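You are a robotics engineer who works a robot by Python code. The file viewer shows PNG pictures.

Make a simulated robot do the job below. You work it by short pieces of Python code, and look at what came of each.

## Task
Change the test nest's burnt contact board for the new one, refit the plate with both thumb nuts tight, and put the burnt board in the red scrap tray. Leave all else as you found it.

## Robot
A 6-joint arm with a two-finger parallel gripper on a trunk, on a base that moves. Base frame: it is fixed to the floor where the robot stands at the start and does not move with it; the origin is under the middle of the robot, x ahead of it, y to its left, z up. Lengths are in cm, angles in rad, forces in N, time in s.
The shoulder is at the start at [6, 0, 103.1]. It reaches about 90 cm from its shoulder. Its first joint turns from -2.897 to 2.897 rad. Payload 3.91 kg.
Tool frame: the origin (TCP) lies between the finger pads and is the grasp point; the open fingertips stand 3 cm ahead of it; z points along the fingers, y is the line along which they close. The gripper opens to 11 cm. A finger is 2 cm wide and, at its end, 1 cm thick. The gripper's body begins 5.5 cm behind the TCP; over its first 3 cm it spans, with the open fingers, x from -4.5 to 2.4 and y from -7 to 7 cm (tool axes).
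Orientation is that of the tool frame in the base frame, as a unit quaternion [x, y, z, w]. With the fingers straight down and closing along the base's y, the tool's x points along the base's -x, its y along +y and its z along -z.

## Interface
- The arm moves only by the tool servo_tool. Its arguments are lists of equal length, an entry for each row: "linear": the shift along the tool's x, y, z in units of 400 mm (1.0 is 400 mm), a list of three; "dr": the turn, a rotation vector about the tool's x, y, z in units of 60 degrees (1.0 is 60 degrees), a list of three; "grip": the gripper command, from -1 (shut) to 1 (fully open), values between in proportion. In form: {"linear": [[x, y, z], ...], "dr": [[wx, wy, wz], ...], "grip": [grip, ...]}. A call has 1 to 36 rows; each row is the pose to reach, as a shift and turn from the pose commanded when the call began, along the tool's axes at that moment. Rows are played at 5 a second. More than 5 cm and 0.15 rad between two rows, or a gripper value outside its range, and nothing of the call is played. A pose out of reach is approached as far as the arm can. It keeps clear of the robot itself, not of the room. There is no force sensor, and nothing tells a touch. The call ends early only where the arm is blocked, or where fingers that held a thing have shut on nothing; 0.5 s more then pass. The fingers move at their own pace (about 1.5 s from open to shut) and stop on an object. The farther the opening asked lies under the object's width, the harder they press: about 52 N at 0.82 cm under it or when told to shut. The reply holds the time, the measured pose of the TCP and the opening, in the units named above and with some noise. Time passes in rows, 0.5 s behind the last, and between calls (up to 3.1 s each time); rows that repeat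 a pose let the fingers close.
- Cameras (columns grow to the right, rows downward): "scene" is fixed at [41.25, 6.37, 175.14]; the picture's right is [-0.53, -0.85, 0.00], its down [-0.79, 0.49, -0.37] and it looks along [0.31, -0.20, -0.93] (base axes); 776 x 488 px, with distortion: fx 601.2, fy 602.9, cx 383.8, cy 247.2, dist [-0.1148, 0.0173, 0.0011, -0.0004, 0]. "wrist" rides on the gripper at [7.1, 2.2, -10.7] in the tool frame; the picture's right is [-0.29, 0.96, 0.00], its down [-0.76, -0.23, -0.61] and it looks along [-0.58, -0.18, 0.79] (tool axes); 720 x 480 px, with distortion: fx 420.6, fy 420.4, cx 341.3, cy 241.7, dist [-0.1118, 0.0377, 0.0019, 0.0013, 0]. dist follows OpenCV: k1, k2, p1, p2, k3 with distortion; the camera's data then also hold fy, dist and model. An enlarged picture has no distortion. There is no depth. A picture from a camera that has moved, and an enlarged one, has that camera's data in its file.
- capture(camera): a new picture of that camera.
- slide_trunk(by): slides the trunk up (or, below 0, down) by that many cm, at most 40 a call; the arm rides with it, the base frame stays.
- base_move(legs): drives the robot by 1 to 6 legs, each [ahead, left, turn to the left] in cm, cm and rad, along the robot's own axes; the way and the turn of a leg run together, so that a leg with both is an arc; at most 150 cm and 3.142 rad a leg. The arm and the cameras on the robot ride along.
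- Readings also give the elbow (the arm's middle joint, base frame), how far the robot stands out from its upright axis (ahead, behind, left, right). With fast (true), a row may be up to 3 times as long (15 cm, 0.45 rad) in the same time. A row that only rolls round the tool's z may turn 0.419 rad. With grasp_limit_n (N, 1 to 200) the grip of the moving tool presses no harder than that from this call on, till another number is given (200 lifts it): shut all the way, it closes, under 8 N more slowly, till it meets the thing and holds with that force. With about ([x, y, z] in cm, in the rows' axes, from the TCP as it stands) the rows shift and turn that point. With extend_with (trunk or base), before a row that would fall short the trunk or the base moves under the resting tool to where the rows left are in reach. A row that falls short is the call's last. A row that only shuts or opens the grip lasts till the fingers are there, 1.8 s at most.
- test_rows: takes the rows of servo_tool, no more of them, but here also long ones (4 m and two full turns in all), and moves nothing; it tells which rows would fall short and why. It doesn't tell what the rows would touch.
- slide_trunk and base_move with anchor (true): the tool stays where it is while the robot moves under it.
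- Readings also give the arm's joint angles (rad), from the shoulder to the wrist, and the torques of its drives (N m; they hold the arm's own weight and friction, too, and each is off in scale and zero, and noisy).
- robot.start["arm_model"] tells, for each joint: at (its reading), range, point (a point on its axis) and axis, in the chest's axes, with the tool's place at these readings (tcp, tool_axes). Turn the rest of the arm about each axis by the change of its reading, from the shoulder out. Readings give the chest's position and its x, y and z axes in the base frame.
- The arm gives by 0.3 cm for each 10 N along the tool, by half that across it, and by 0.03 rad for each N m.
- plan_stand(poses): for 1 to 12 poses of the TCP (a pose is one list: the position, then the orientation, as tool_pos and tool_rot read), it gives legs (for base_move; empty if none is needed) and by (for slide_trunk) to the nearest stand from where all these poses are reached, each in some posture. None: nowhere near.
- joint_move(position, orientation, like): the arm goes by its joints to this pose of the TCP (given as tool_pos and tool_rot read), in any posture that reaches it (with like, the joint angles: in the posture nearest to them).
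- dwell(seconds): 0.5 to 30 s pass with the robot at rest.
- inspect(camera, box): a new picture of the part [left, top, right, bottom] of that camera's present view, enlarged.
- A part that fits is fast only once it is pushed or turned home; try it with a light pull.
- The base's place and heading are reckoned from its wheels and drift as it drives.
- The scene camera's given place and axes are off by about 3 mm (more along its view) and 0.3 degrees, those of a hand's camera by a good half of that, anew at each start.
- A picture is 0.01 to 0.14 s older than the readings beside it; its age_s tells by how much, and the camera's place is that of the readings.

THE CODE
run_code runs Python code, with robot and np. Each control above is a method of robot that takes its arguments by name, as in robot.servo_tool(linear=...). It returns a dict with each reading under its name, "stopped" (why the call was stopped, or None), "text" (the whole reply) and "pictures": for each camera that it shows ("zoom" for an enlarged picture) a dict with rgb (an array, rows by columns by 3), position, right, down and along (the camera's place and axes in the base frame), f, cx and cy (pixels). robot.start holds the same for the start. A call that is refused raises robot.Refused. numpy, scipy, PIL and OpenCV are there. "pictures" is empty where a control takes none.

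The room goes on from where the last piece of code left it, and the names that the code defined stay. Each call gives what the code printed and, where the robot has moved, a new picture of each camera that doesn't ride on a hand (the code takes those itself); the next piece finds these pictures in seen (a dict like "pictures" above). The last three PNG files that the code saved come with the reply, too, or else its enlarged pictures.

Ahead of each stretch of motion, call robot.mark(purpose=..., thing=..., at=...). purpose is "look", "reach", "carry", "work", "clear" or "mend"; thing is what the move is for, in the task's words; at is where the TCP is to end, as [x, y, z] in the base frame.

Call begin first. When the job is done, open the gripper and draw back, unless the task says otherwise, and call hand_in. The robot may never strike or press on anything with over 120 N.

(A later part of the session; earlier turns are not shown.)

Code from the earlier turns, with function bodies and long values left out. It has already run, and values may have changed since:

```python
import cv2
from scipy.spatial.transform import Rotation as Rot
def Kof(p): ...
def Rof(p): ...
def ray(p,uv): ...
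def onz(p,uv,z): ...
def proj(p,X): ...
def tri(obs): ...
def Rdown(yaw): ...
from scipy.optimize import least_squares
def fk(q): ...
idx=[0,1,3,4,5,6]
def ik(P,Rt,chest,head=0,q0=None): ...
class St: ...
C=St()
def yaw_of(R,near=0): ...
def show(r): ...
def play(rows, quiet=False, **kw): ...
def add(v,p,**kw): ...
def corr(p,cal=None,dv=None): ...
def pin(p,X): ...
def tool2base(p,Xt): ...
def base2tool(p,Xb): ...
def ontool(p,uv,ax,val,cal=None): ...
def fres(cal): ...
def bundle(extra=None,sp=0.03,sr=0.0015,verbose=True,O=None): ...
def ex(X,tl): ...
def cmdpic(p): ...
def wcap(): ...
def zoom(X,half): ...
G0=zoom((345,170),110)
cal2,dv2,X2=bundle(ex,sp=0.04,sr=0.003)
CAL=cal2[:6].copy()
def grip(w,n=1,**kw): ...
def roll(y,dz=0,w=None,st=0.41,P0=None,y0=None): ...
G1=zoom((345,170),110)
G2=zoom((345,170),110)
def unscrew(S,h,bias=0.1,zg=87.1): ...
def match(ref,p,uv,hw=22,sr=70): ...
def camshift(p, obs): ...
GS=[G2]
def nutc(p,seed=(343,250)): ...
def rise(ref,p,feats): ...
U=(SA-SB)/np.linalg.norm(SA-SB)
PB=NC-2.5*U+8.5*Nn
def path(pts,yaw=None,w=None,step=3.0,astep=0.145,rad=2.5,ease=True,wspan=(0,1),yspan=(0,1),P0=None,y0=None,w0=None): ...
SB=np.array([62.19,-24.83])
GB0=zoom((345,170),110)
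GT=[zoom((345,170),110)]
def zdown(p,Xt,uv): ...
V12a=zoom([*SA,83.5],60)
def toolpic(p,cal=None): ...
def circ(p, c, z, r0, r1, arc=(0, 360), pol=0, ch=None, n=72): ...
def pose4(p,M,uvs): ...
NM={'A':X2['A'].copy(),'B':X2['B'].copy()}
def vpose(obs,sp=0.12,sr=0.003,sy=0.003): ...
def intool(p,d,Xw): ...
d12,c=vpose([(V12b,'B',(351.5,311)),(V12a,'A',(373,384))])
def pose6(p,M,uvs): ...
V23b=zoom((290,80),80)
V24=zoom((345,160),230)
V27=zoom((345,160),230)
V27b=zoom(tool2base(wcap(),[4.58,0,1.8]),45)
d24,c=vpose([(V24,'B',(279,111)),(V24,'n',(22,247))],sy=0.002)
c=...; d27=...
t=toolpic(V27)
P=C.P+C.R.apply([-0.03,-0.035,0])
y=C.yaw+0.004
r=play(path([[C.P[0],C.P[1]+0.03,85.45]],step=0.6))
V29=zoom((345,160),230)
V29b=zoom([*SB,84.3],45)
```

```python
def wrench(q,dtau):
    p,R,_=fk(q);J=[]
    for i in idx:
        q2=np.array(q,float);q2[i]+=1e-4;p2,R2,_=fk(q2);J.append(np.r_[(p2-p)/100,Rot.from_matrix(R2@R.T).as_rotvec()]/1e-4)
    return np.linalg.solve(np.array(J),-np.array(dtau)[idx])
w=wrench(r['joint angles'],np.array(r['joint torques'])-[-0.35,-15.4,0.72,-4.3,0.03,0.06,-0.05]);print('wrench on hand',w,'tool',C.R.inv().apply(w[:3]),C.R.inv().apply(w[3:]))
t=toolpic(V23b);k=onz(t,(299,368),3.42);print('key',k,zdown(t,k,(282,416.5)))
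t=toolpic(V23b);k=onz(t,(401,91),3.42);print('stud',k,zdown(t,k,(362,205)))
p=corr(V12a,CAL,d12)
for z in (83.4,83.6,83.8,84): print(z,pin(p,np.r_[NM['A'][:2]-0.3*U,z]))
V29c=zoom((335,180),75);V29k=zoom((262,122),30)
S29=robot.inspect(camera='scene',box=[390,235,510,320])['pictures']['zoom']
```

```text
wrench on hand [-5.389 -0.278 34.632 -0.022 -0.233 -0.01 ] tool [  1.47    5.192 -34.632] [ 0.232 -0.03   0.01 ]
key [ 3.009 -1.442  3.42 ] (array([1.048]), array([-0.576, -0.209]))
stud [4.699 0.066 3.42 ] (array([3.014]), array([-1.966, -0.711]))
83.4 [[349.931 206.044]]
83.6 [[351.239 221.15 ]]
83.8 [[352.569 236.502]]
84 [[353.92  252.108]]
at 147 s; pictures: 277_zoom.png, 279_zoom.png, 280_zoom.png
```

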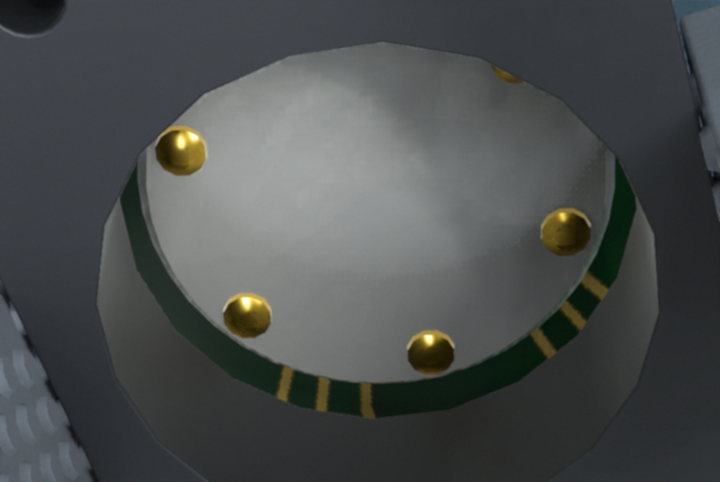

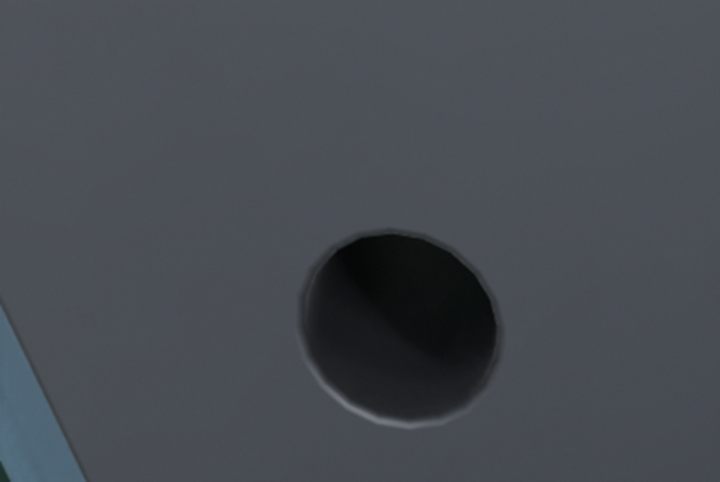

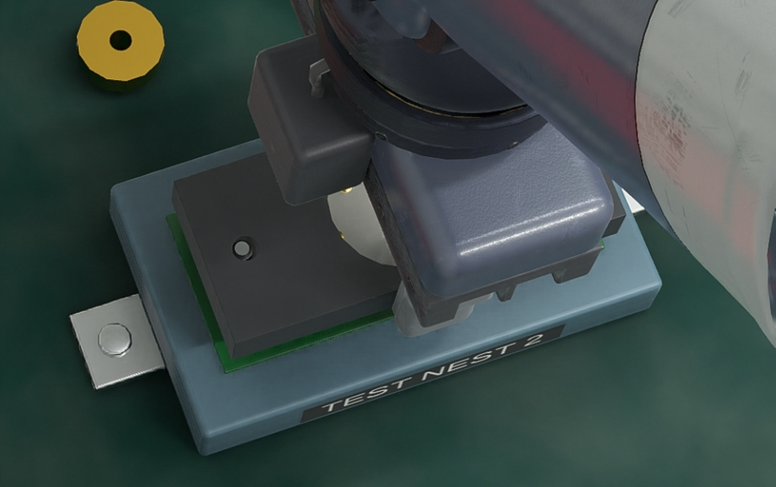

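```python
t27=toolpic(V27);f27=[(134,70.5),(281,95),(243.5,199)]
MP=np.array([onz(t27,uv,1.78) for uv in f27])
f29=[match(V27,V29,uv,sr=12)[0] for uv in f27];print(f29)
dp,e=pose4(toolpic(V29),MP,f29);print('plate shift',dp,e)
tc=toolpic(V29c)
print('window top V27',circ(t27,(0.1,0),1.78,1.75,2.15,arc=(-110,110)))
for z in (1.55,1.65,1.75):
    V=np.array([onz(tc,uv,z) for uv in [(97,302),(103,228),(206,93),(291,57),(384,42),(477,56),(561,99),(654,240),(659,315),(637,387),(114,373)]])
    f=least_squares(lambda x:np.linalg.norm(V[:,:2]-x[:2],axis=1)-x[2],[0,0,2]);print('top',z,f.x,np.abs(f.fun).max())
for z in (3.1,3.2,3.3,3.4):
    V=np.array([onz(tc,uv,z) for uv in [(121,199),(137,268),(178,328),(238,380),(308,409),(382,418),(455,408),(525,381),(582,335),(620,273),(636,202)]])
    f=least_squares(lambda x:np.linalg.norm(V[:,:2]-x[:2],axis=1)-x[2],[0,0,2]);print('bot',z,f.x,np.abs(f.fun).max())
    print('  puck',circ(tc,(0.1,0),z,1.65,1.93,arc=(95,265),ch=(1,0,1),pol=-1),np.array([onz(tc,uv,z) for uv in [(181,150),(565.5,231)]]).mean(0),np.linalg.norm(onz(tc,(181,150),z)-onz(tc,(565.5,231),z)))
d29,c=vpose([(V29b,'B',(374,210)),(V29,'n',(40.5,235.5)),(V29,'d3',(311,302)),(V29,'d2',(367.5,313)),(V29,'d1',(409,276))],sp=1,sr=0.01);print(d29,c,intool(V29,d29,NM['B']),intool(V29,d29,NM['A']))
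print(circ(toolpic(V29b),(4.6,0),1.78+dp[2],0.3,0.45,arc=(90,300)))
print(np.linalg.norm(X2['g1']-X2['d1']))
```

```text
[array([116.614,  80.015]), array([297.665,  76.662]), array([242.27 , 202.733])]
plate shift [ 0.488  0.88  -1.576 -0.097] 11.959261265855332
window top V27 (array([ 0.1  , -0.002,  1.78 ]), np.float64(1.997), 0.0108)
top 1.55 [0.101 0.007 2.011] 0.01936900208246395
top 1.65 [ 0.044 -0.011  2.028] 0.019526450742934465
top 1.75 [-0.013 -0.028  2.044] 0.01968390032882672
bot 3.1 [0.102 0.015 2.001] 0.01826372986099445
  puck (array([0.297, 0.043, 3.1  ]), np.float64(1.84), 0.0026) [0.224 0.018 3.1  ] 3.0488714765027325
bot 3.2 [ 0.051 -0.001  2.016] 0.018395580404663825
  puck (array([0.246, 0.027, 3.2  ]), np.float64(1.853), 0.0027) [0.174 0.002 3.2  ] 3.070882268627744
bot 3.3 [ 0.    -0.016  2.03 ] 0.01852743368546328
  puck (array([0.198, 0.012, 3.3  ]), np.float64(1.866), 0.0035) [ 0.124 -0.014  3.3  ] 3.092893060752757
bot 3.4 [-0.05  -0.032  2.044] 0.018659285147986093
  puck (array([ 0.15 , -0.004,  3.4  ]), np.float64(1.881), 0.0037) [ 0.074 -0.03   3.4  ] 3.11490385287777
[ 0.064 -0.003  1.346  0.004 -0.004 -0.007] 9.2 [ 4.601 -0.015  1.552] [-4.557  0.012  1.59 ]
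(array([4.579, 0.001, 0.204]), np.float64(0.419), 0.0322)
3.1464841487878172
at 147 s; pictures: none, as the robot has not moved
```

```python
P=C.P+C.R.apply([-0.1,0,0]);P[2]=86.95
robot.mark(purpose='mend',thing='plate',at=P.tolist())
r=play([(np.r_[C.P[:2],86.1],C.yaw,0),(np.r_[(C.P[:2]+P[:2])/2,86.7],C.yaw,0),(P,C.yaw,0)])
V30=zoom((345,160),230);V30b=zoom(tool2base(wcap(),[4.58,0,1.6]),45)
S30=robot.inspect(camera='scene',box=[405,266,445,291])['pictures']['zoom']
```

```text
t 148.2 stop None pos [63.41, -20.02, 86.98] err [0.222 0.229 0.03 ] yaw 1.3454/1.3464 z [0.002 0.001] w 4.94 
   q [0.232, 0.616, 0.0, 1.791, 0.003, 0.733, -1.581] tau [-0.99, -15.84, 0.74, -4.4, 0.25, 0.04, -0.09] chest [19.41, -11.12, 103.12]
at 148 s; pictures: scene, 283_zoom.png, 286_zoom.png, 287_zoom.png
```

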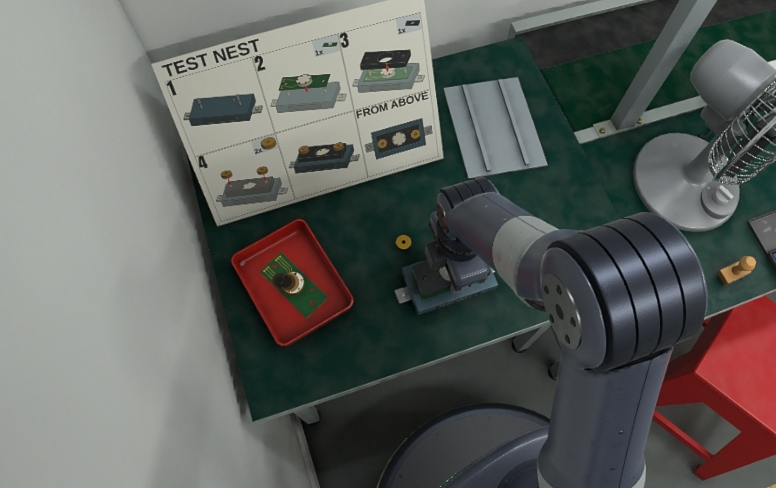

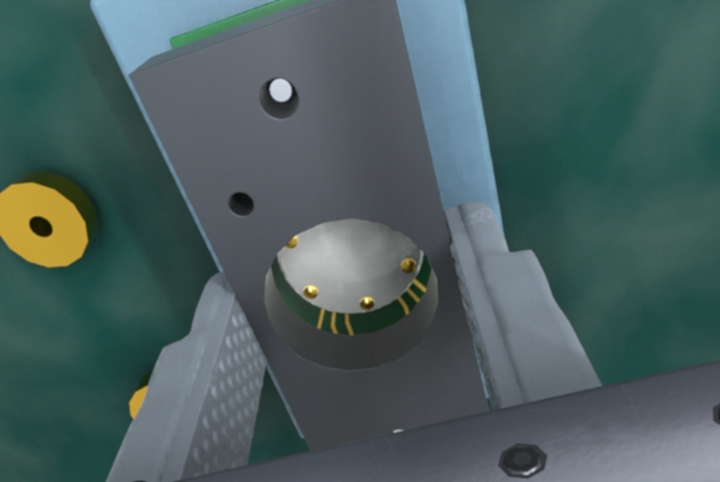

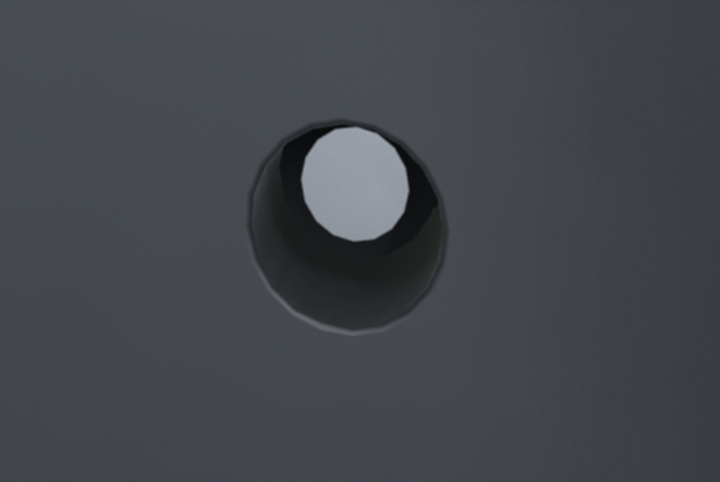

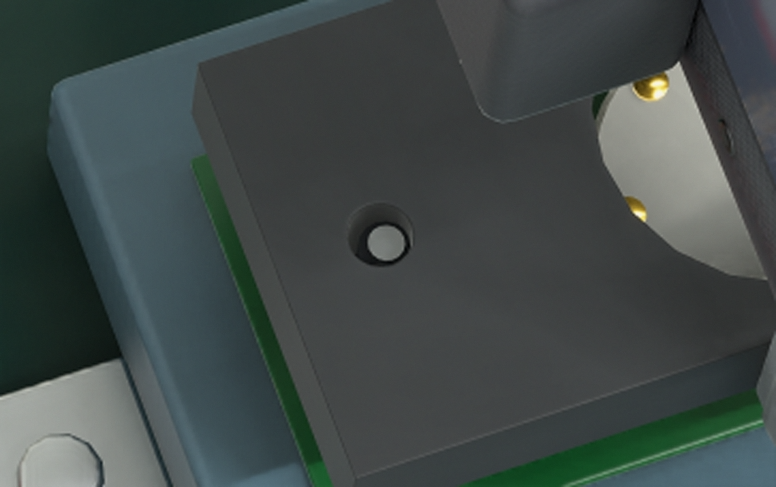

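```python
P0=C.P.copy()
robot.mark(purpose='carry',thing='plate',at=[P0[0],P0[1],85.3])
r=play([(P0+C.R.apply([dx,0.015,dz]),C.yaw,0) for dx,dz in ((0.05,0.15),(0.065,0.35),(0.075,0.6))])
V31=zoom((345,160),230);V31b=zoom(tool2base(wcap(),[4.58,0,1.6]),45)
S31=robot.inspect(camera='scene',box=[405,266,445,291])['pictures']['zoom']
print(wrench(r['joint angles'],np.array(r['joint torques'])-[-0.45,-15.4,0.72,-4.3,0.03,0.06,-0.05]))
```

```text
t 149.2 stop None pos [63.26, -20.24, 86.58] err [0.103 0.078 0.23 ] yaw 1.3454/1.3464 z [0.003 0.002] w 4.94 
   q [0.236, 0.627, 0.0, 1.794, 0.005, 0.716, -1.587] tau [-0.27, -16.32, 0.68, -4.04, 0.03, 0.04, -0.04] chest [19.4, -11.11, 103.13]
[ 2.564 -0.168 -2.056  0.051  0.54   0.011]
at 149 s; pictures: scene, 291_zoom.png, 294_zoom.png, 295_zoom.png
```

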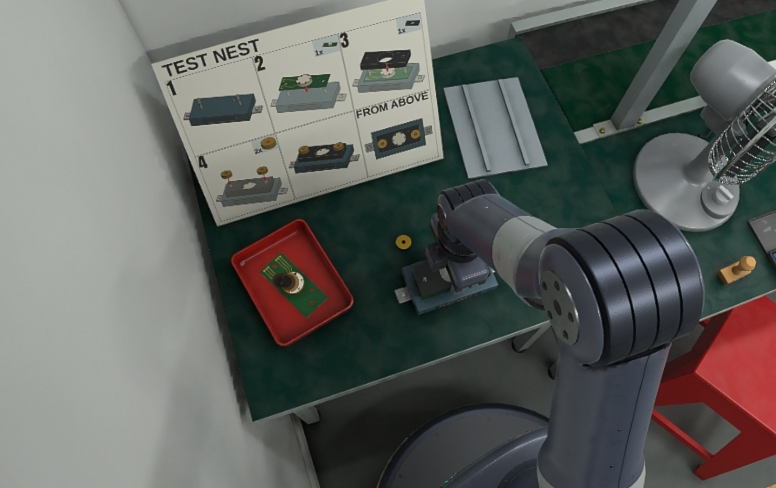

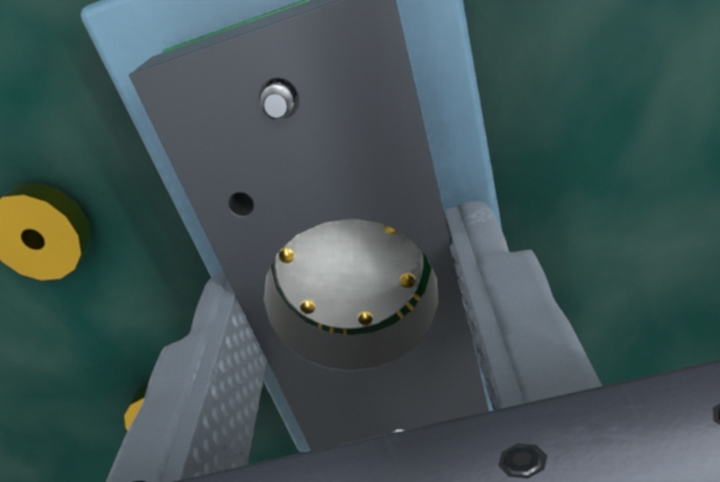

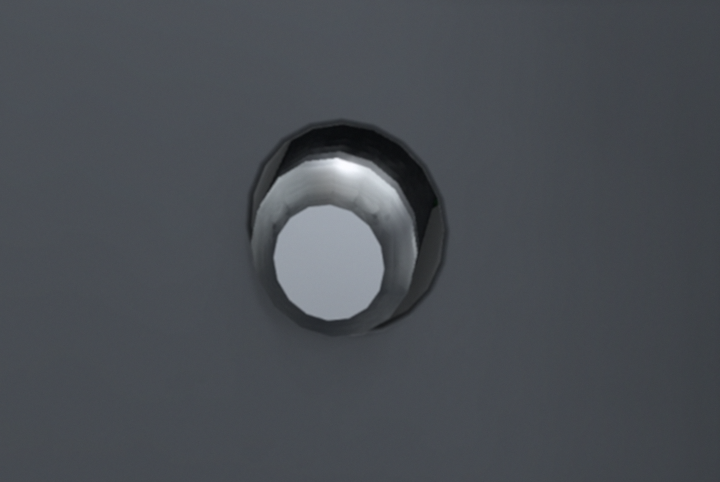

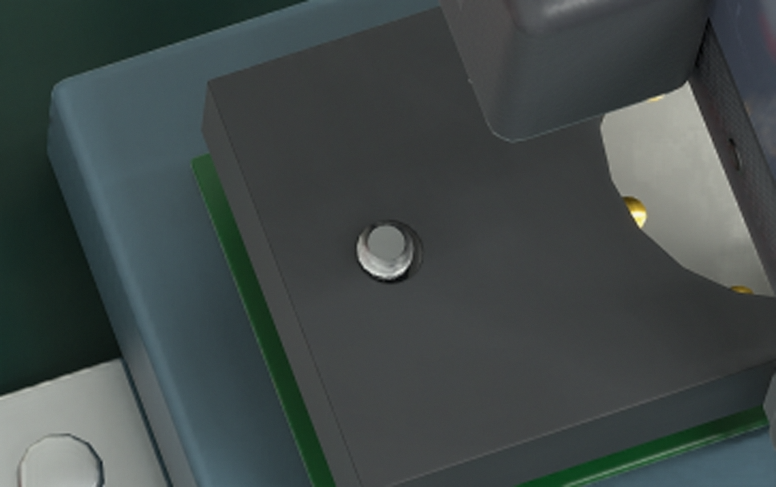

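```python
T0=np.array([-0.45,-15.7,0.72,-4.2,0.03,0.06,-0.05])
def force(r): return wrench(r['joint angles'],np.array(r['joint torques'])-T0)
P0=C.P.copy()
r=play([(P0+C.R.apply([-0.02,0,dz]),C.yaw,0) for dz in (0.25,0.5)]);print(force(r))
if force(r)[2]<4:
    P0=C.P.copy()
    r=play([(P0-[0,0,dz],C.yaw,0) for dz in (0.3,0.55,0.7)]);print(force(r))
V32=zoom((345,160),230);V32b=zoom([*SB,84.3],45)
S32=robot.inspect(camera='scene',box=[405,266,445,291])['pictures']['zoom']
```

```text
t 150.2 stop None pos [63.24, -20.24, 86.02] err [0.079 0.059 0.17 ] yaw 1.3454/1.3464 z [0.002 0.004] w 4.94 
   q [0.237, 0.641, 0.0, 1.796, 0.005, 0.702, -1.587] tau [-0.13, -15.66, 0.6, -4.56, 0.06, 0.02, -0.07] chest [19.41, -11.12, 103.13]
[-0.99   1.14   0.098 -0.292 -0.147 -0.021]
t 151.1 stop None pos [63.3, -20.22, 85.33] err [0.139 0.079 0.18 ] yaw 1.3454/1.3464 z [0. 0.] w 4.94 
   q [0.236, 0.656, 0.0, 1.794, 0.003, 0.689, -1.583] tau [0.11, -14.15, 0.64, -3.72, -0.12, -0.08, -0.06] chest [19.39, -11.1, 103.14]
[-0.357  1.59   4.285 -0.077  0.012 -0.01 ]
at 151 s; pictures: scene, 300_zoom.png, 302_zoom.png, 303_zoom.png
```

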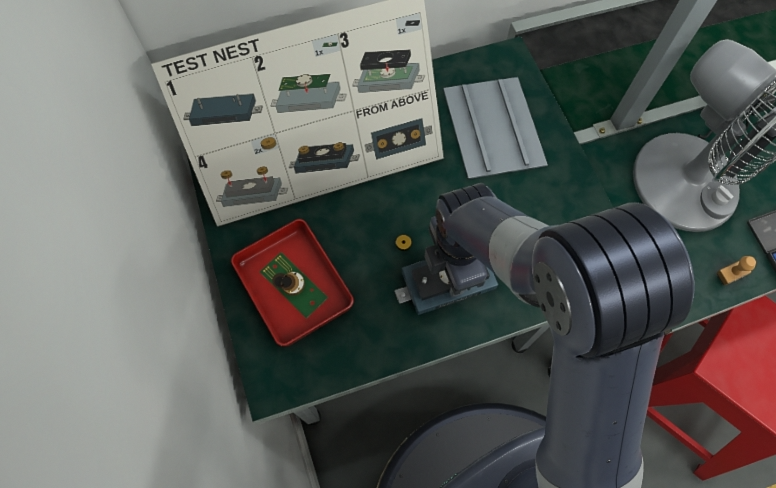

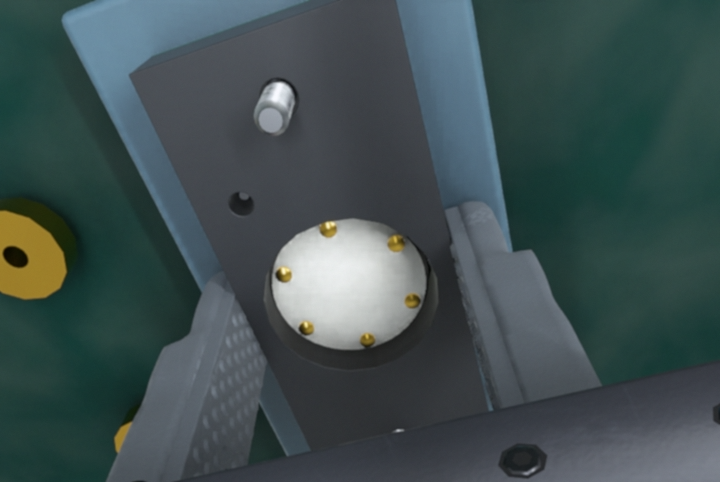

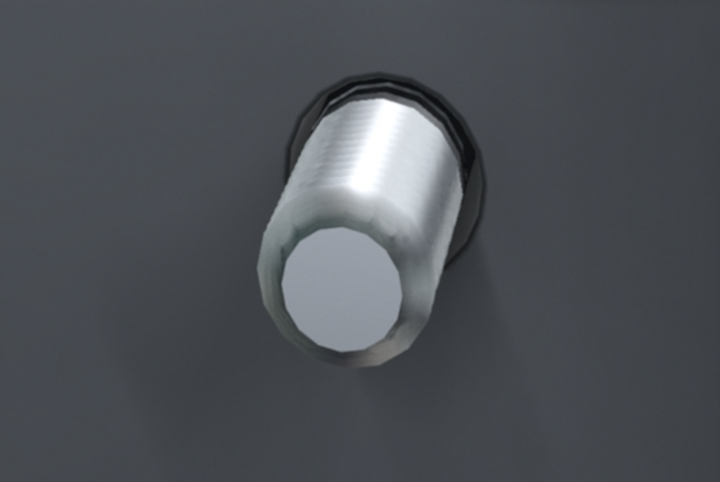

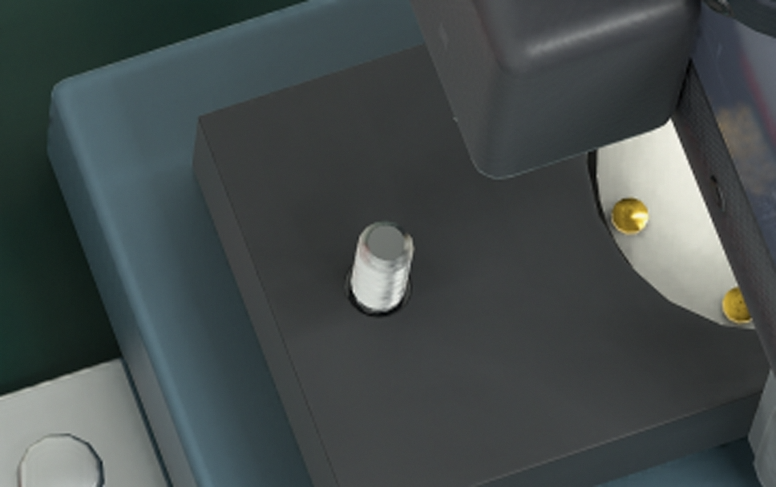

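```python
robot.mark(purpose='clear',thing='plate',at=C.P.tolist())
r=grip(6.4)
V33=zoom((345,160),230);V33b=zoom((290,75),100)
PB2=PB+[0.0,0.02]
robot.mark(purpose='reach',thing='right thumb nut',at=[*PB2,83.25])
r=play(path([[C.P[0],C.P[1],90],[*PB2,90],[*PB2,83.25]],yaw=2.05,w=4.0,rad=2,step=2.3,wspan=(0.35,0.75),yspan=(0.3,0.95)))
N1=zoom((345,170),110);print(nutc(N1))
```

```text
t 151.7 stop None pos [63.28, -20.18, 85.17] err [0.119 0.119 0.02 ] yaw 1.3526/1.3464 z [0.003 0.003] w 6.43 
   q [0.234, 0.661, 0.0, 1.796, 0.002, 0.686, -1.59] tau [-0.3, -14.85, 0.7, -4.0, 0.01, -0.03, -0.04] chest [19.4, -11.12, 103.13]
t 154.7 stop None pos [71.06, -24.5, 83.35] err [0.132 0.207 0.1  ] yaw 2.0522/2.0500 z [0.001 0.002] w 4.0 
   q [0.286, 0.853, 0.0, 1.482, 0.003, 0.806, -2.342] tau [-0.41, -19.96, 0.68, -4.24, 0.07, -0.01, 0.03] chest [19.43, -11.13, 103.13]
(array([342.058, 303.51 ]), array([203.315, 233.911]))
at 155 s; pictures: scene, 307_zoom.png, 309_zoom.png, 312_zoom.png
```

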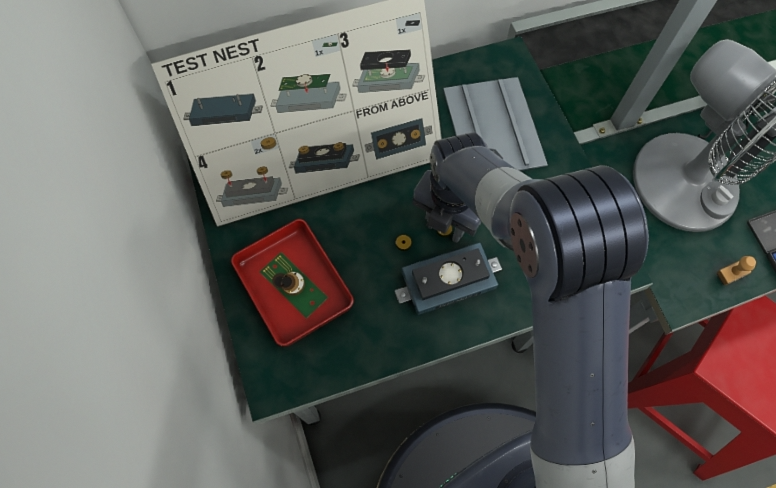

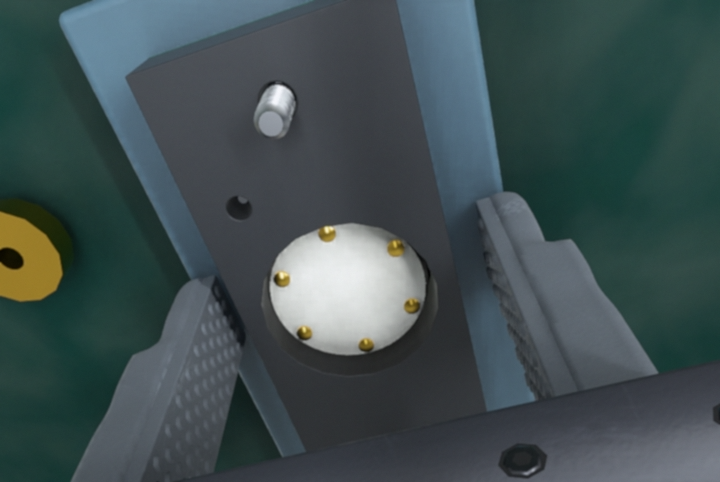

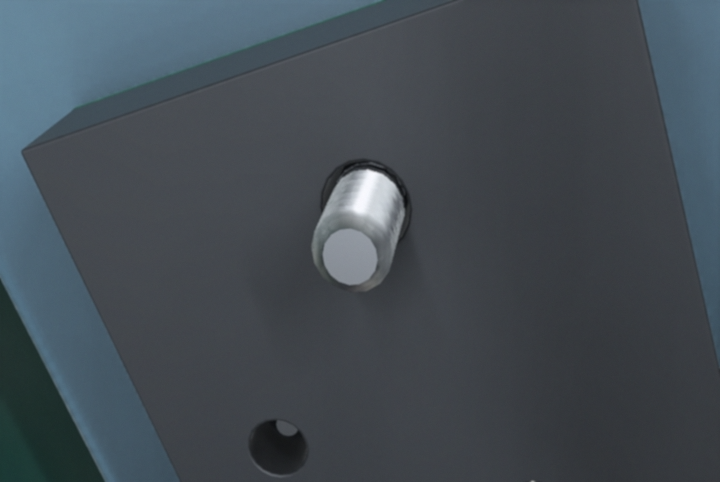

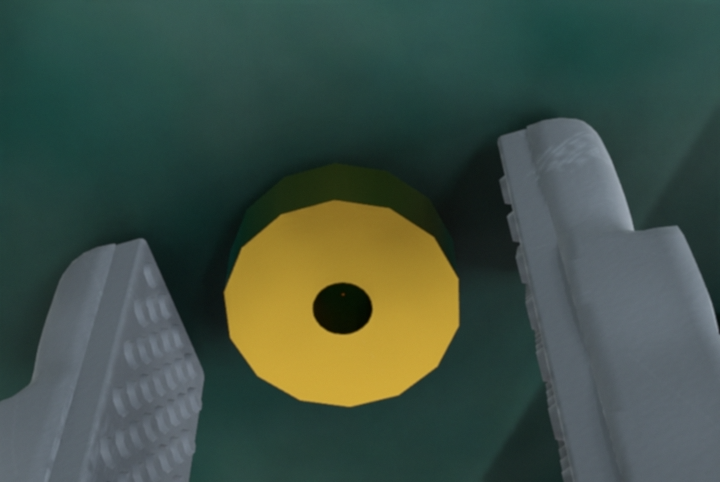

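```python
d33,c=vpose([(V33b,'B',(350,257.5)),(V33,'n',(10.5,259)),(V33,'d1',(412,306)),(V33,'d2',(366.5,345)),(V33,'d3',(304.5,333))]);print(d33,c)
p=corr(V33b,CAL,d33)
NM['pBR']=onz(p,(22,151),83.88);NM['key']=onz(p,(278.5,447.5),83.88);print(NM['pBR'],NM['key'],onz(p,(366.5,206),83.88),X2['pBR'],X2['key'])
for n,uv in dict(g1=(282,280),g2=(327,234),g3=(395.5,248)).items(): NM[n]=onz(corr(V33,CAL,d33),uv,83.24);print(NM[n],X2[n])
r=grip(0,grasp_limit_n=40)
robot.mark(purpose='carry',thing='right thumb nut',at=[*SB,87.5])
P=np.r_[SB+[-0.06,-0.02],88.8]
r=play(path([[*PB2,90.5],[P[0],P[1],90.5],P],yaw=2.52,rad=1.8,step=2.2,yspan=(0.15,0.9)))
N2=zoom((345,170),110);N2w=zoom((345,150),190)
```

```text
[ 0.082  0.027  0.043  0.008  0.004 -0.   ] 15.0
[ 64.322 -26.542  83.88 ] [ 64.032 -23.52   83.88 ] [ 62.183 -24.838  83.88 ] [ 64.345 -26.52   83.882] [ 64.03  -23.522  83.881]
[ 64.451 -21.425  83.24 ] [ 64.38  -21.451  83.227]
[ 62.946 -21.889  83.24 ] [ 62.872 -21.9    83.223]
[ 61.789 -20.83   83.24 ] [ 61.711 -20.861  83.18 ]
t 156.3 stop None pos [71.07, -24.46, 83.37] err [0.142 0.247 0.12 ] yaw 2.0522/2.0500 z [0.003 0.001] w 2.42 
   q [0.284, 0.852, 0.0, 1.484, 0.002, 0.803, -2.339] tau [0.41, -18.59, 0.67, -3.48, -0.06, 0.25, -0.07] chest [19.43, -11.12, 103.13]
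t 158.9 stop None pos [62.09, -24.84, 88.85] err [-0.04  0.01  0.05] yaw 2.5240/2.5200 z [0.006 0.   ] w 2.42 
   q [0.354, 0.579, 0.0, 1.773, 0.002, 0.784, -2.88] tau [-0.76, -15.49, 0.66, -4.35, 0.0, -0.06, 0.0] chest [19.4, -11.13, 103.13]
at 159 s; pictures: scene, 317_zoom.png, 319_zoom.png
```

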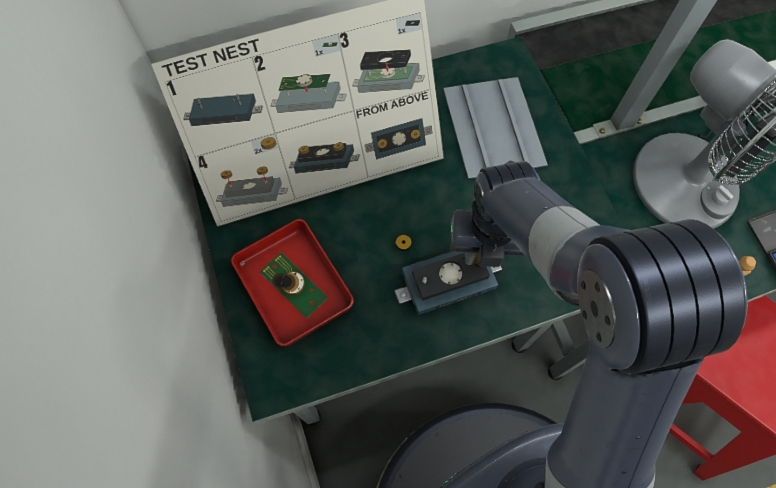

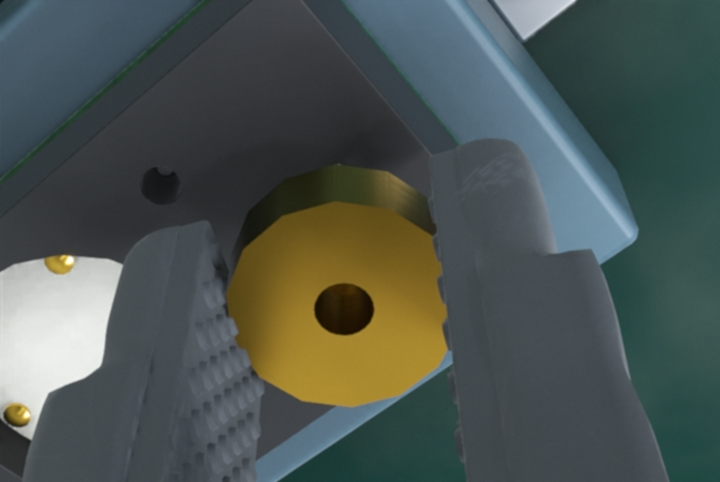

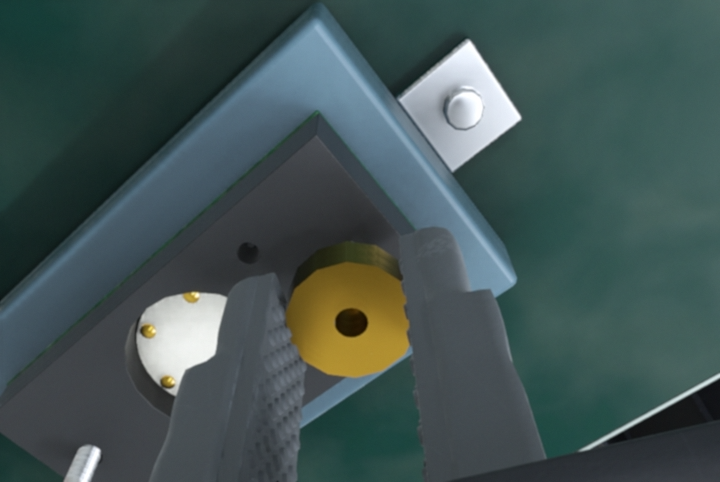

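```python
N2p=zoom(NM['pBR'],50);N2a=zoom(NM['A'],50)
t=toolpic(N2)
for z in (1.9,2.0,2.1): print(circ(t,(0,0),z,0.25,0.4),circ(t,(0,0),z,1.2,1.4,arc=(130,230)),circ(t,(0,0),z,1.2,1.4,arc=(-60,30)))
for G in (G1,GT[1],GT[2],GT[3],GT[4]): print(circ(toolpic(G),(0,0),2.0,0.27,0.4,arc=(90,270)))
```

```text
(array([0.034, 0.027, 1.9  ]), np.float64(0.321), 0.0011) (array([0.21 , 0.095, 1.9  ]), np.float64(1.448), 0.0096) (array([0.075, 0.015, 1.9  ]), np.float64(1.217), 0.0065)
(array([-0.022,  0.01 ,  2.   ]), np.float64(0.324), 0.0017) (array([0.086, 0.056, 2.   ]), np.float64(1.336), 0.0033) (array([0.012, 0.001, 2.   ]), np.float64(1.234), 0.0059)
(array([-0.078, -0.008,  2.1  ]), np.float64(0.326), 0.0018) (array([-0.079, -0.01 ,  2.1  ]), np.float64(1.28), 0.0131) (array([-0.042, -0.017,  2.1  ]), np.float64(1.242), 0.006)
(array([-0.05 , -0.005,  2.   ]), np.float64(0.328), 0.0022)
(array([-0.099, -0.014,  2.   ]), np.float64(0.328), 0.0013)
(array([-0.05 , -0.004,  2.   ]), np.float64(0.326), 0.0015)
(array([-0.038, -0.018,  2.   ]), np.float64(0.326), 0.0017)
(array([-0.036, -0.013,  2.   ]), np.float64(0.325), 0.0021)
at 159 s; pictures: 322_zoom.png, 324_zoom.png
```

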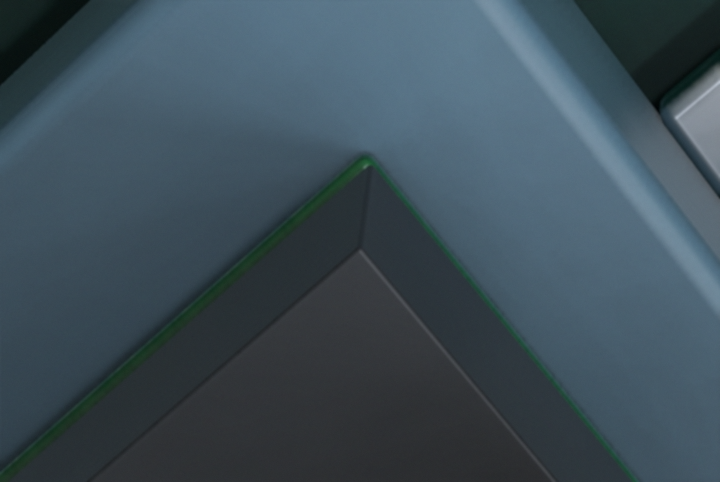

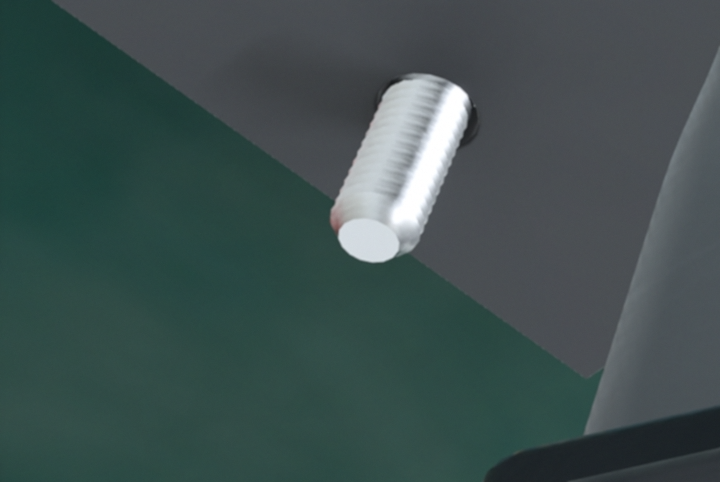

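```python
ob=[(N2p,'pBR',(361,248)),(N2a,'A',(368.5,241)),(N2,'key',(161,185.5)),(N2,'g1',(60,263.5)),(N2,'d2',(17,414)),(N2w,'d3',(149,331.5))]
for o in (ob,ob[:3]):
    dN,c=vpose(o,sr=0.005);print(dN,c,intool(N2,dN,NM['B']))
print(pin(corr(N2,CAL,dN),np.r_[62.183,-24.838,83.88]+C.R.apply([0.35,0.11,0])))
dN,c=vpose(ob,sr=0.005)
NM['pFL']=onz(corr(N2a,CAL,dN),(586,380),83.88);print(NM['pFL'],X2['pFL'])
Nz=zoom((340,145),25)
```

```text
[-0.026  0.008 -0.044  0.    -0.015 -0.004] 60.7 [ 0.021 -0.037  3.534]
[ 0.025  0.013 -0.042 -0.001 -0.001 -0.002] 4.3 [ 0.021 -0.033  3.535]
[[341.332 163.152]]
[ 62.137 -14.163  83.88 ] [ 62.141 -14.197  83.881]
at 159 s; pictures: 326_zoom.png
```

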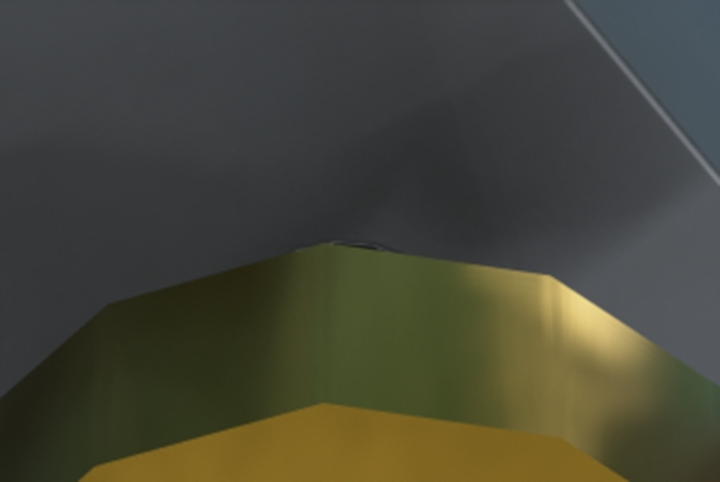

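```python
P0=C.P+C.R.apply([0.02,-0.045,0])
r=play([(np.r_[P0[:2],z],C.yaw,0) for z in (88.6,88.35,88.05)]);print(force(r))
N3=zoom((345,170),110)
if force(r)[2]<5 and r['tool_pos'][2]-C.P[2]<0.28:
    r=play([(np.r_[P0[:2],z],C.yaw,0) for z in (87.75,87.5,87.3)]);print(force(r))
    N4=zoom((345,170),110)
```

```text
t 159.9 stop None pos [62.15, -24.74, 88.03] err [-0.022  0.085 -0.02 ] yaw 2.5240/2.5200 z [ 0.004 -0.001] w 2.34 
   q [0.354, 0.599, 0.0, 1.777, 0.002, 0.763, -2.88] tau [-0.52, -14.93, 0.66, -4.31, 0.06, -0.03, -0.04] chest [19.4, -11.13, 103.13]
[-1.623  0.382  1.966 -0.078 -0.236  0.01 ]
t 160.6 stop None pos [62.23, -24.81, 87.77] err [0.058 0.015 0.47 ] yaw 2.5240/2.5200 z [ 0.006 -0.002] w 2.34 
   q [0.354, 0.607, 0.0, 1.778, 0.002, 0.75, -2.878] tau [-1.44, -10.88, 0.66, -2.77, 0.28, -0.15, -0.01] chest [19.37, -11.12, 103.15]
[-4.251 -1.223 12.375  0.024 -0.546  0.041]
at 161 s; pictures: scene, 329_zoom.png, 332_zoom.png
```

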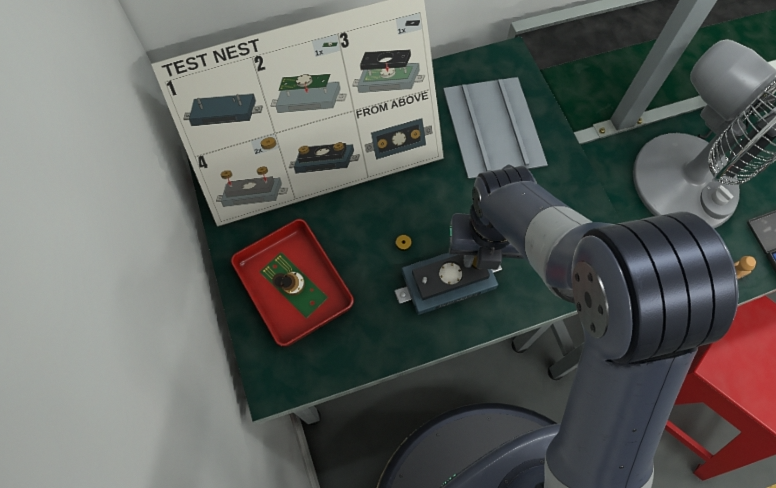

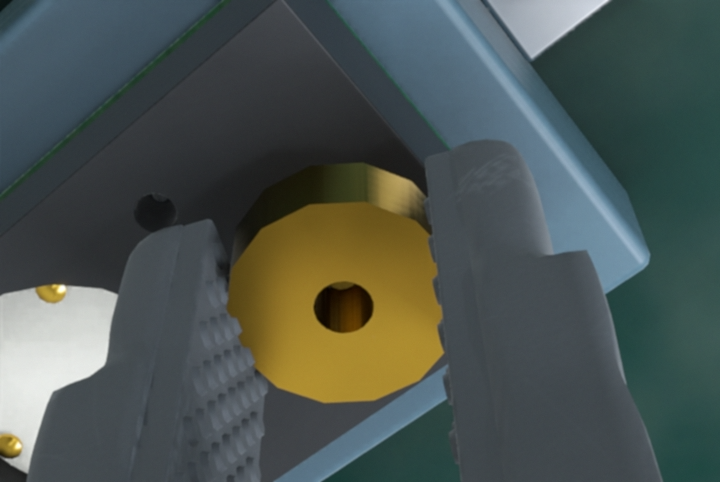

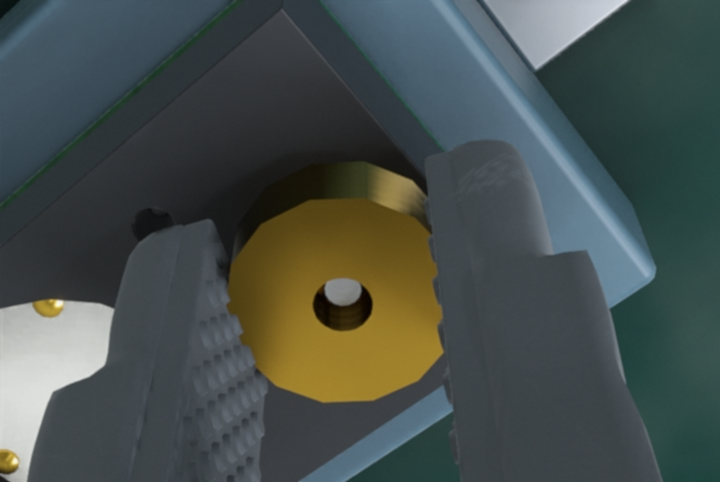

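```python
SBc=np.array([62.175,-24.825])
robot.mark(purpose='work',thing='right thumb nut',at=[*SBc,87.1])
rows=roll(-3.25)
zs=np.interp(np.arange(len(rows)),[0,3,len(rows)-1],[87.33,87.48,87.45])
rows=[(np.r_[C.P[:2],z],y,0) for (P,y,w),z in zip(rows,zs)]
r=play(rows);print(force(r))
TS=[zoom((345,170),110)]
```

```text
t 164.1 stop None pos [62.22, -24.68, 87.61] err [0.048 0.145 0.16 ] yaw -3.2456/-3.2500 z [ 0.004 -0.002] w 2.34 
   q [0.351, 0.609, 0.0, 1.778, -0.002, 0.75, 2.894] tau [-0.81, -13.87, 0.7, -3.6, 0.43, 0.15, -0.03] chest [19.38, -11.14, 103.13]
[-1.666 -0.415  4.255 -0.474 -0.229  0.019]
at 164 s; pictures: scene, 336_zoom.png
```

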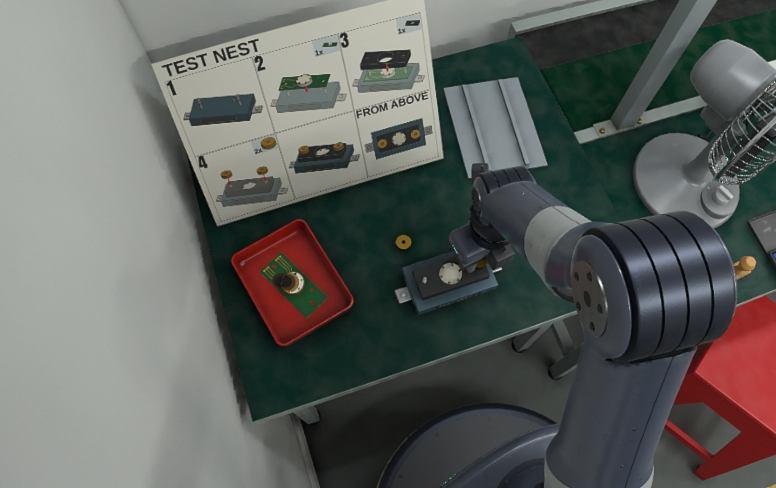

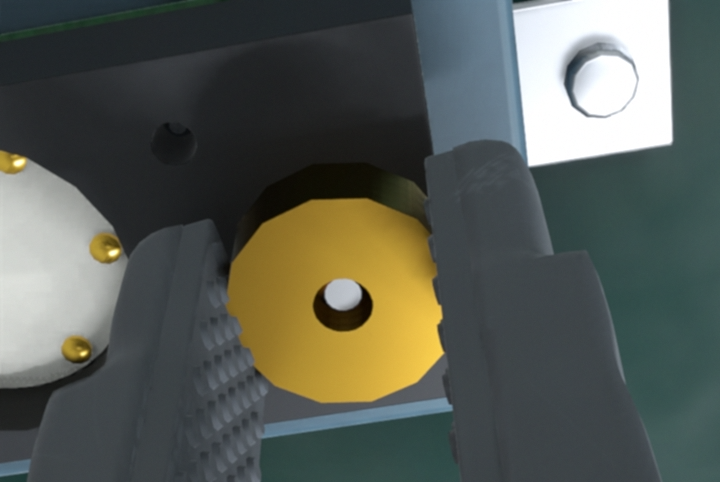

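```python
def gap(G):
    t=toolpic(G);im=G['rgb'][260:350,305:385].astype(float)
    b=cv2.GaussianBlur(im[...,2],(0,0),1);m=b>0.62*b.max();ys,xs=np.nonzero(m);u0=(xs.mean()+305,ys.max()+260-17)
    c0=onz(t,u0,2.0)
    s_=circ(t,c0,2.0,0.15,0.26,arc=(110,285),ch=(0,0,1),pol=-1)
    h_=circ(t,(0,0),2.0,0.26,0.42,ch=(1,0,-1),pol=1)
    return float((s_[0]-h_[0])[:2]@np.array([7.1,2.17])/7.42/0.585),s_[1],h_[1]
for G in [G0,G1,G2,GS[1],GS[2],GS[3],GB0,*GT[:4],N4,TS[0]]: print(np.round(gap(G),3))
def screw(S,h,ya,yb,zg=87.08):
    P=np.array([*S,zg+h])
    rows=[(C.P,C.yaw,3.6)]+roll(ya,dz=P[2]-C.P[2],w=3.6)+[(P,ya,0)]+roll(yb,dz=(yb-ya)/(2*np.pi)*0.1,w=0,P0=P,y0=ya)
    return play(rows)
hB=0.29
for k in range(2):
    r=screw(C.P[:2],hB,2.52,-3.25);hB-=0.092;print(force(r))
    TS.append(zoom((345,170),110));print(gap(TS[-1]))
    if r['stopped']:break
```

```text
[-0.061  0.205  0.328]
[-0.06   0.206  0.327]
[0.025 0.203 0.328]
[0.121 0.204 0.325]
[0.208 0.203 0.326]
[0.294 0.202 0.326]
[-0.065  0.202  0.326]
[0.024 0.205 0.328]
[0.123 0.205 0.328]
[0.217 0.203 0.325]
[0.299 0.203 0.328]
[0.326 0.199 0.322]
[0.244 0.202 0.321]
t 172.1 stop None pos [62.22, -24.79, 87.24] err [ 0.048  0.035 -0.038] yaw -3.2476/-3.2500 z [-0.    -0.002] w 2.44 
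   q [0.351, 0.614, 0.0, 1.78, -0.005, 0.744, 2.899] tau [-0.71, -14.39, 0.79, -4.65, 0.4, -0.03, -0.1] chest [19.38, -11.13, 103.13]
[-3.716  0.797  3.108 -0.694 -0.472 -0.049]
(0.16376379758067594, np.float64(0.206), np.float64(0.326))
t 180.2 stop None pos [62.18, -24.62, 87.34] err [0.008 0.205 0.154] yaw -3.2436/-3.2500 z [ 0.006 -0.   ] w 2.45 
   q [0.353, 0.616, 0.0, 1.782, 0.0, 0.738, 2.892] tau [-0.95, -14.39, 0.68, -4.34, 0.34, -0.04, -0.09] chest [19.38, -11.13, 103.13]
[-2.91  -0.172  3.285 -0.402 -0.325 -0.041]
(0.06315605600724075, np.float64(0.206), np.float64(0.328))
at 180 s; pictures: scene, 340_zoom.png, 343_zoom.png
```

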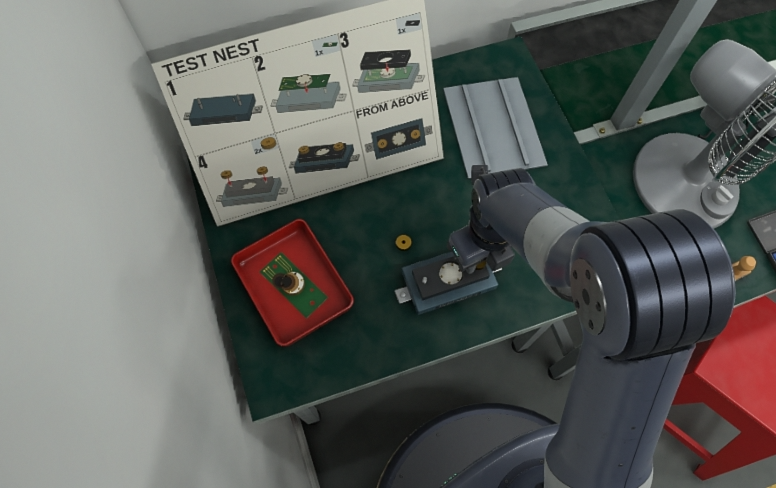

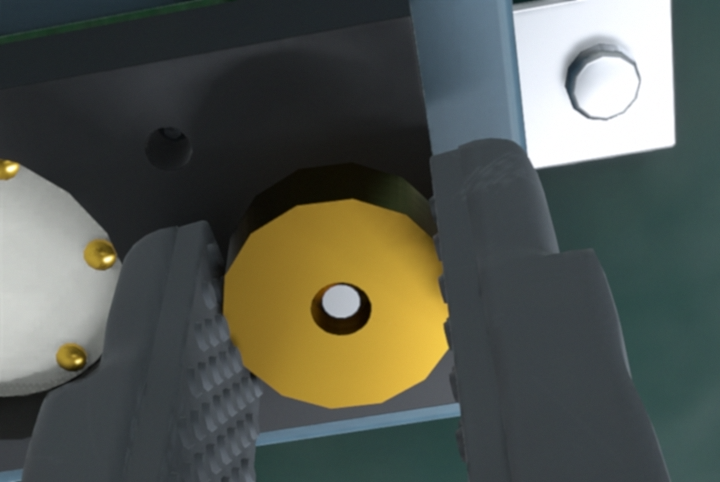

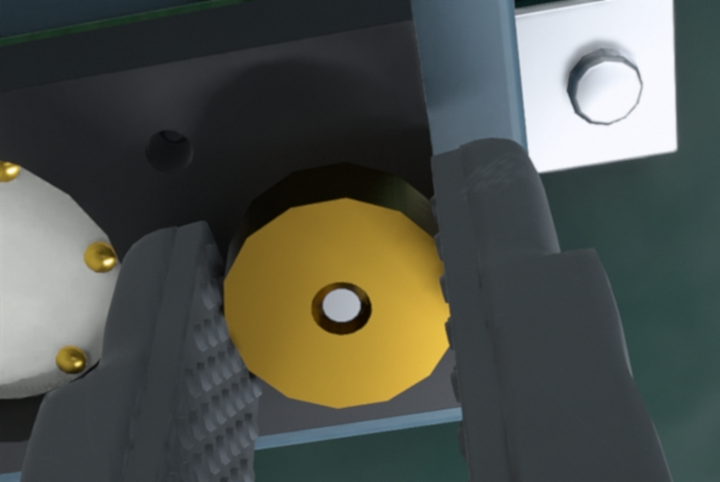

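```python
r=screw(C.P[:2],0.11,2.52,-3.25);TS.append(zoom((345,170),110));print(gap(TS[-1]))
if not r['stopped'] and abs(r['joint torques'][6])<0.25:
    r=screw(C.P[:2],0.02,0.3,-1.3);TS.append(zoom((345,170),110));print(gap(TS[-1]))
```

```text
t 188.3 stop None pos [62.19, -24.65, 87.08] err [ 0.018  0.175 -0.018] yaw -3.2517/-3.2500 z [-0.002  0.   ] w 2.32 
   q [0.353, 0.621, 0.0, 1.778, 0.0, 0.742, 2.897] tau [-1.19, -15.9, 0.59, -4.08, 0.37, 0.26, -0.06] chest [19.41, -11.15, 103.13]
(-0.026954136414061296, np.float64(0.207), np.float64(0.33))
t 193.1 stop None pos [62.11, -24.89, 87.21] err [-0.062 -0.065  0.135] yaw -1.2998/-1.3000 z [ 0.006 -0.002] w 2.5 
   q [0.353, 0.62, 0.0, 1.778, -0.002, 0.74, 0.949] tau [-2.38, -14.38, 0.85, -3.45, 0.77, 0.22, 0.02] chest [19.4, -11.16, 103.13]
(-0.8281974394424845, np.float64(0.162), np.float64(0.327))
at 193 s; pictures: scene, 347_zoom.png, 350_zoom.png
```

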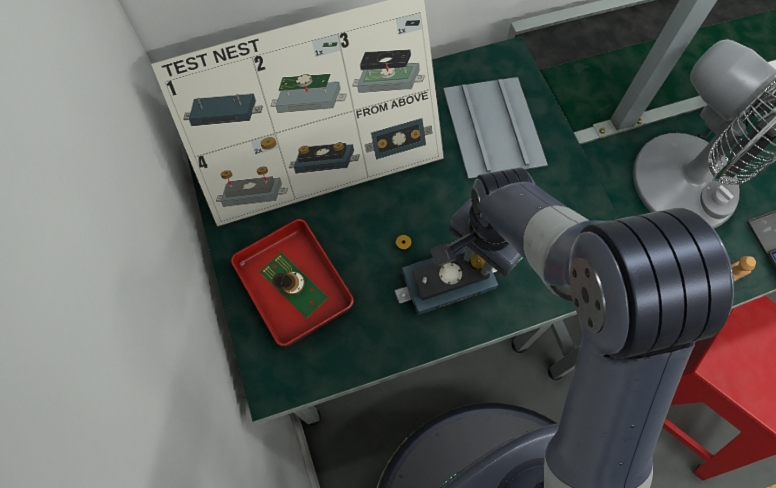

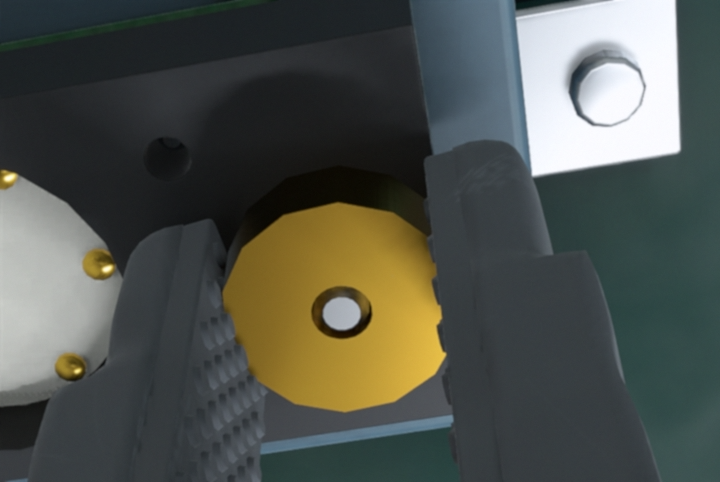

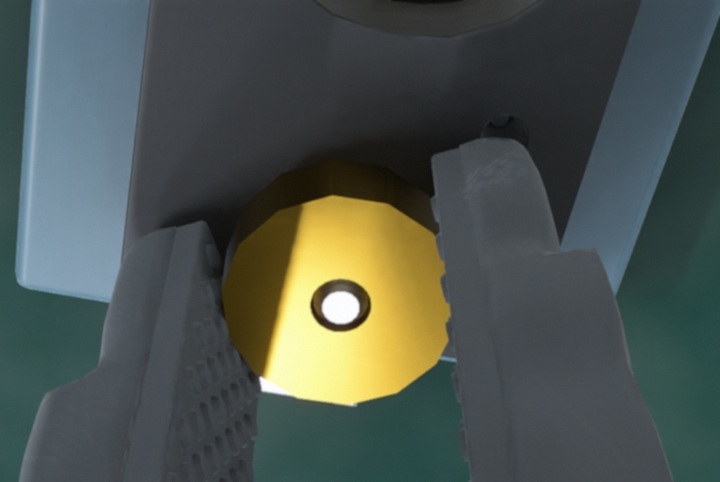

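```python
def tighten(ymin,tq=0.6,st=0.2):
    while C.yaw-st>ymin:
        r=play([(C.P,C.yaw-st,0)],quiet=True)
        t7=r['joint torques'][6]+0.05;print('yaw %.2f lag %.3f tq %.2f w %.2f'%(C.yaw,yaw_of(Rot.from_quat(r['tool_rot']),C.yaw)-C.yaw,t7,r['grip_width']))
        if r['stopped'] or t7>tq: break
        if t7>0.25: st=min(st,0.1)
    return r
r=tighten(-2.15)
TS.append(zoom((345,170),110))
```

```text
yaw -1.50 lag 0.001 tq 0.08 w 2.50
yaw -1.70 lag 0.002 tq 0.10 w 2.50
yaw -1.90 lag 0.007 tq 0.18 w 2.50
yaw -2.10 lag 0.004 tq 0.05 w 2.45
at 195 s; pictures: scene, 357_zoom.png
```

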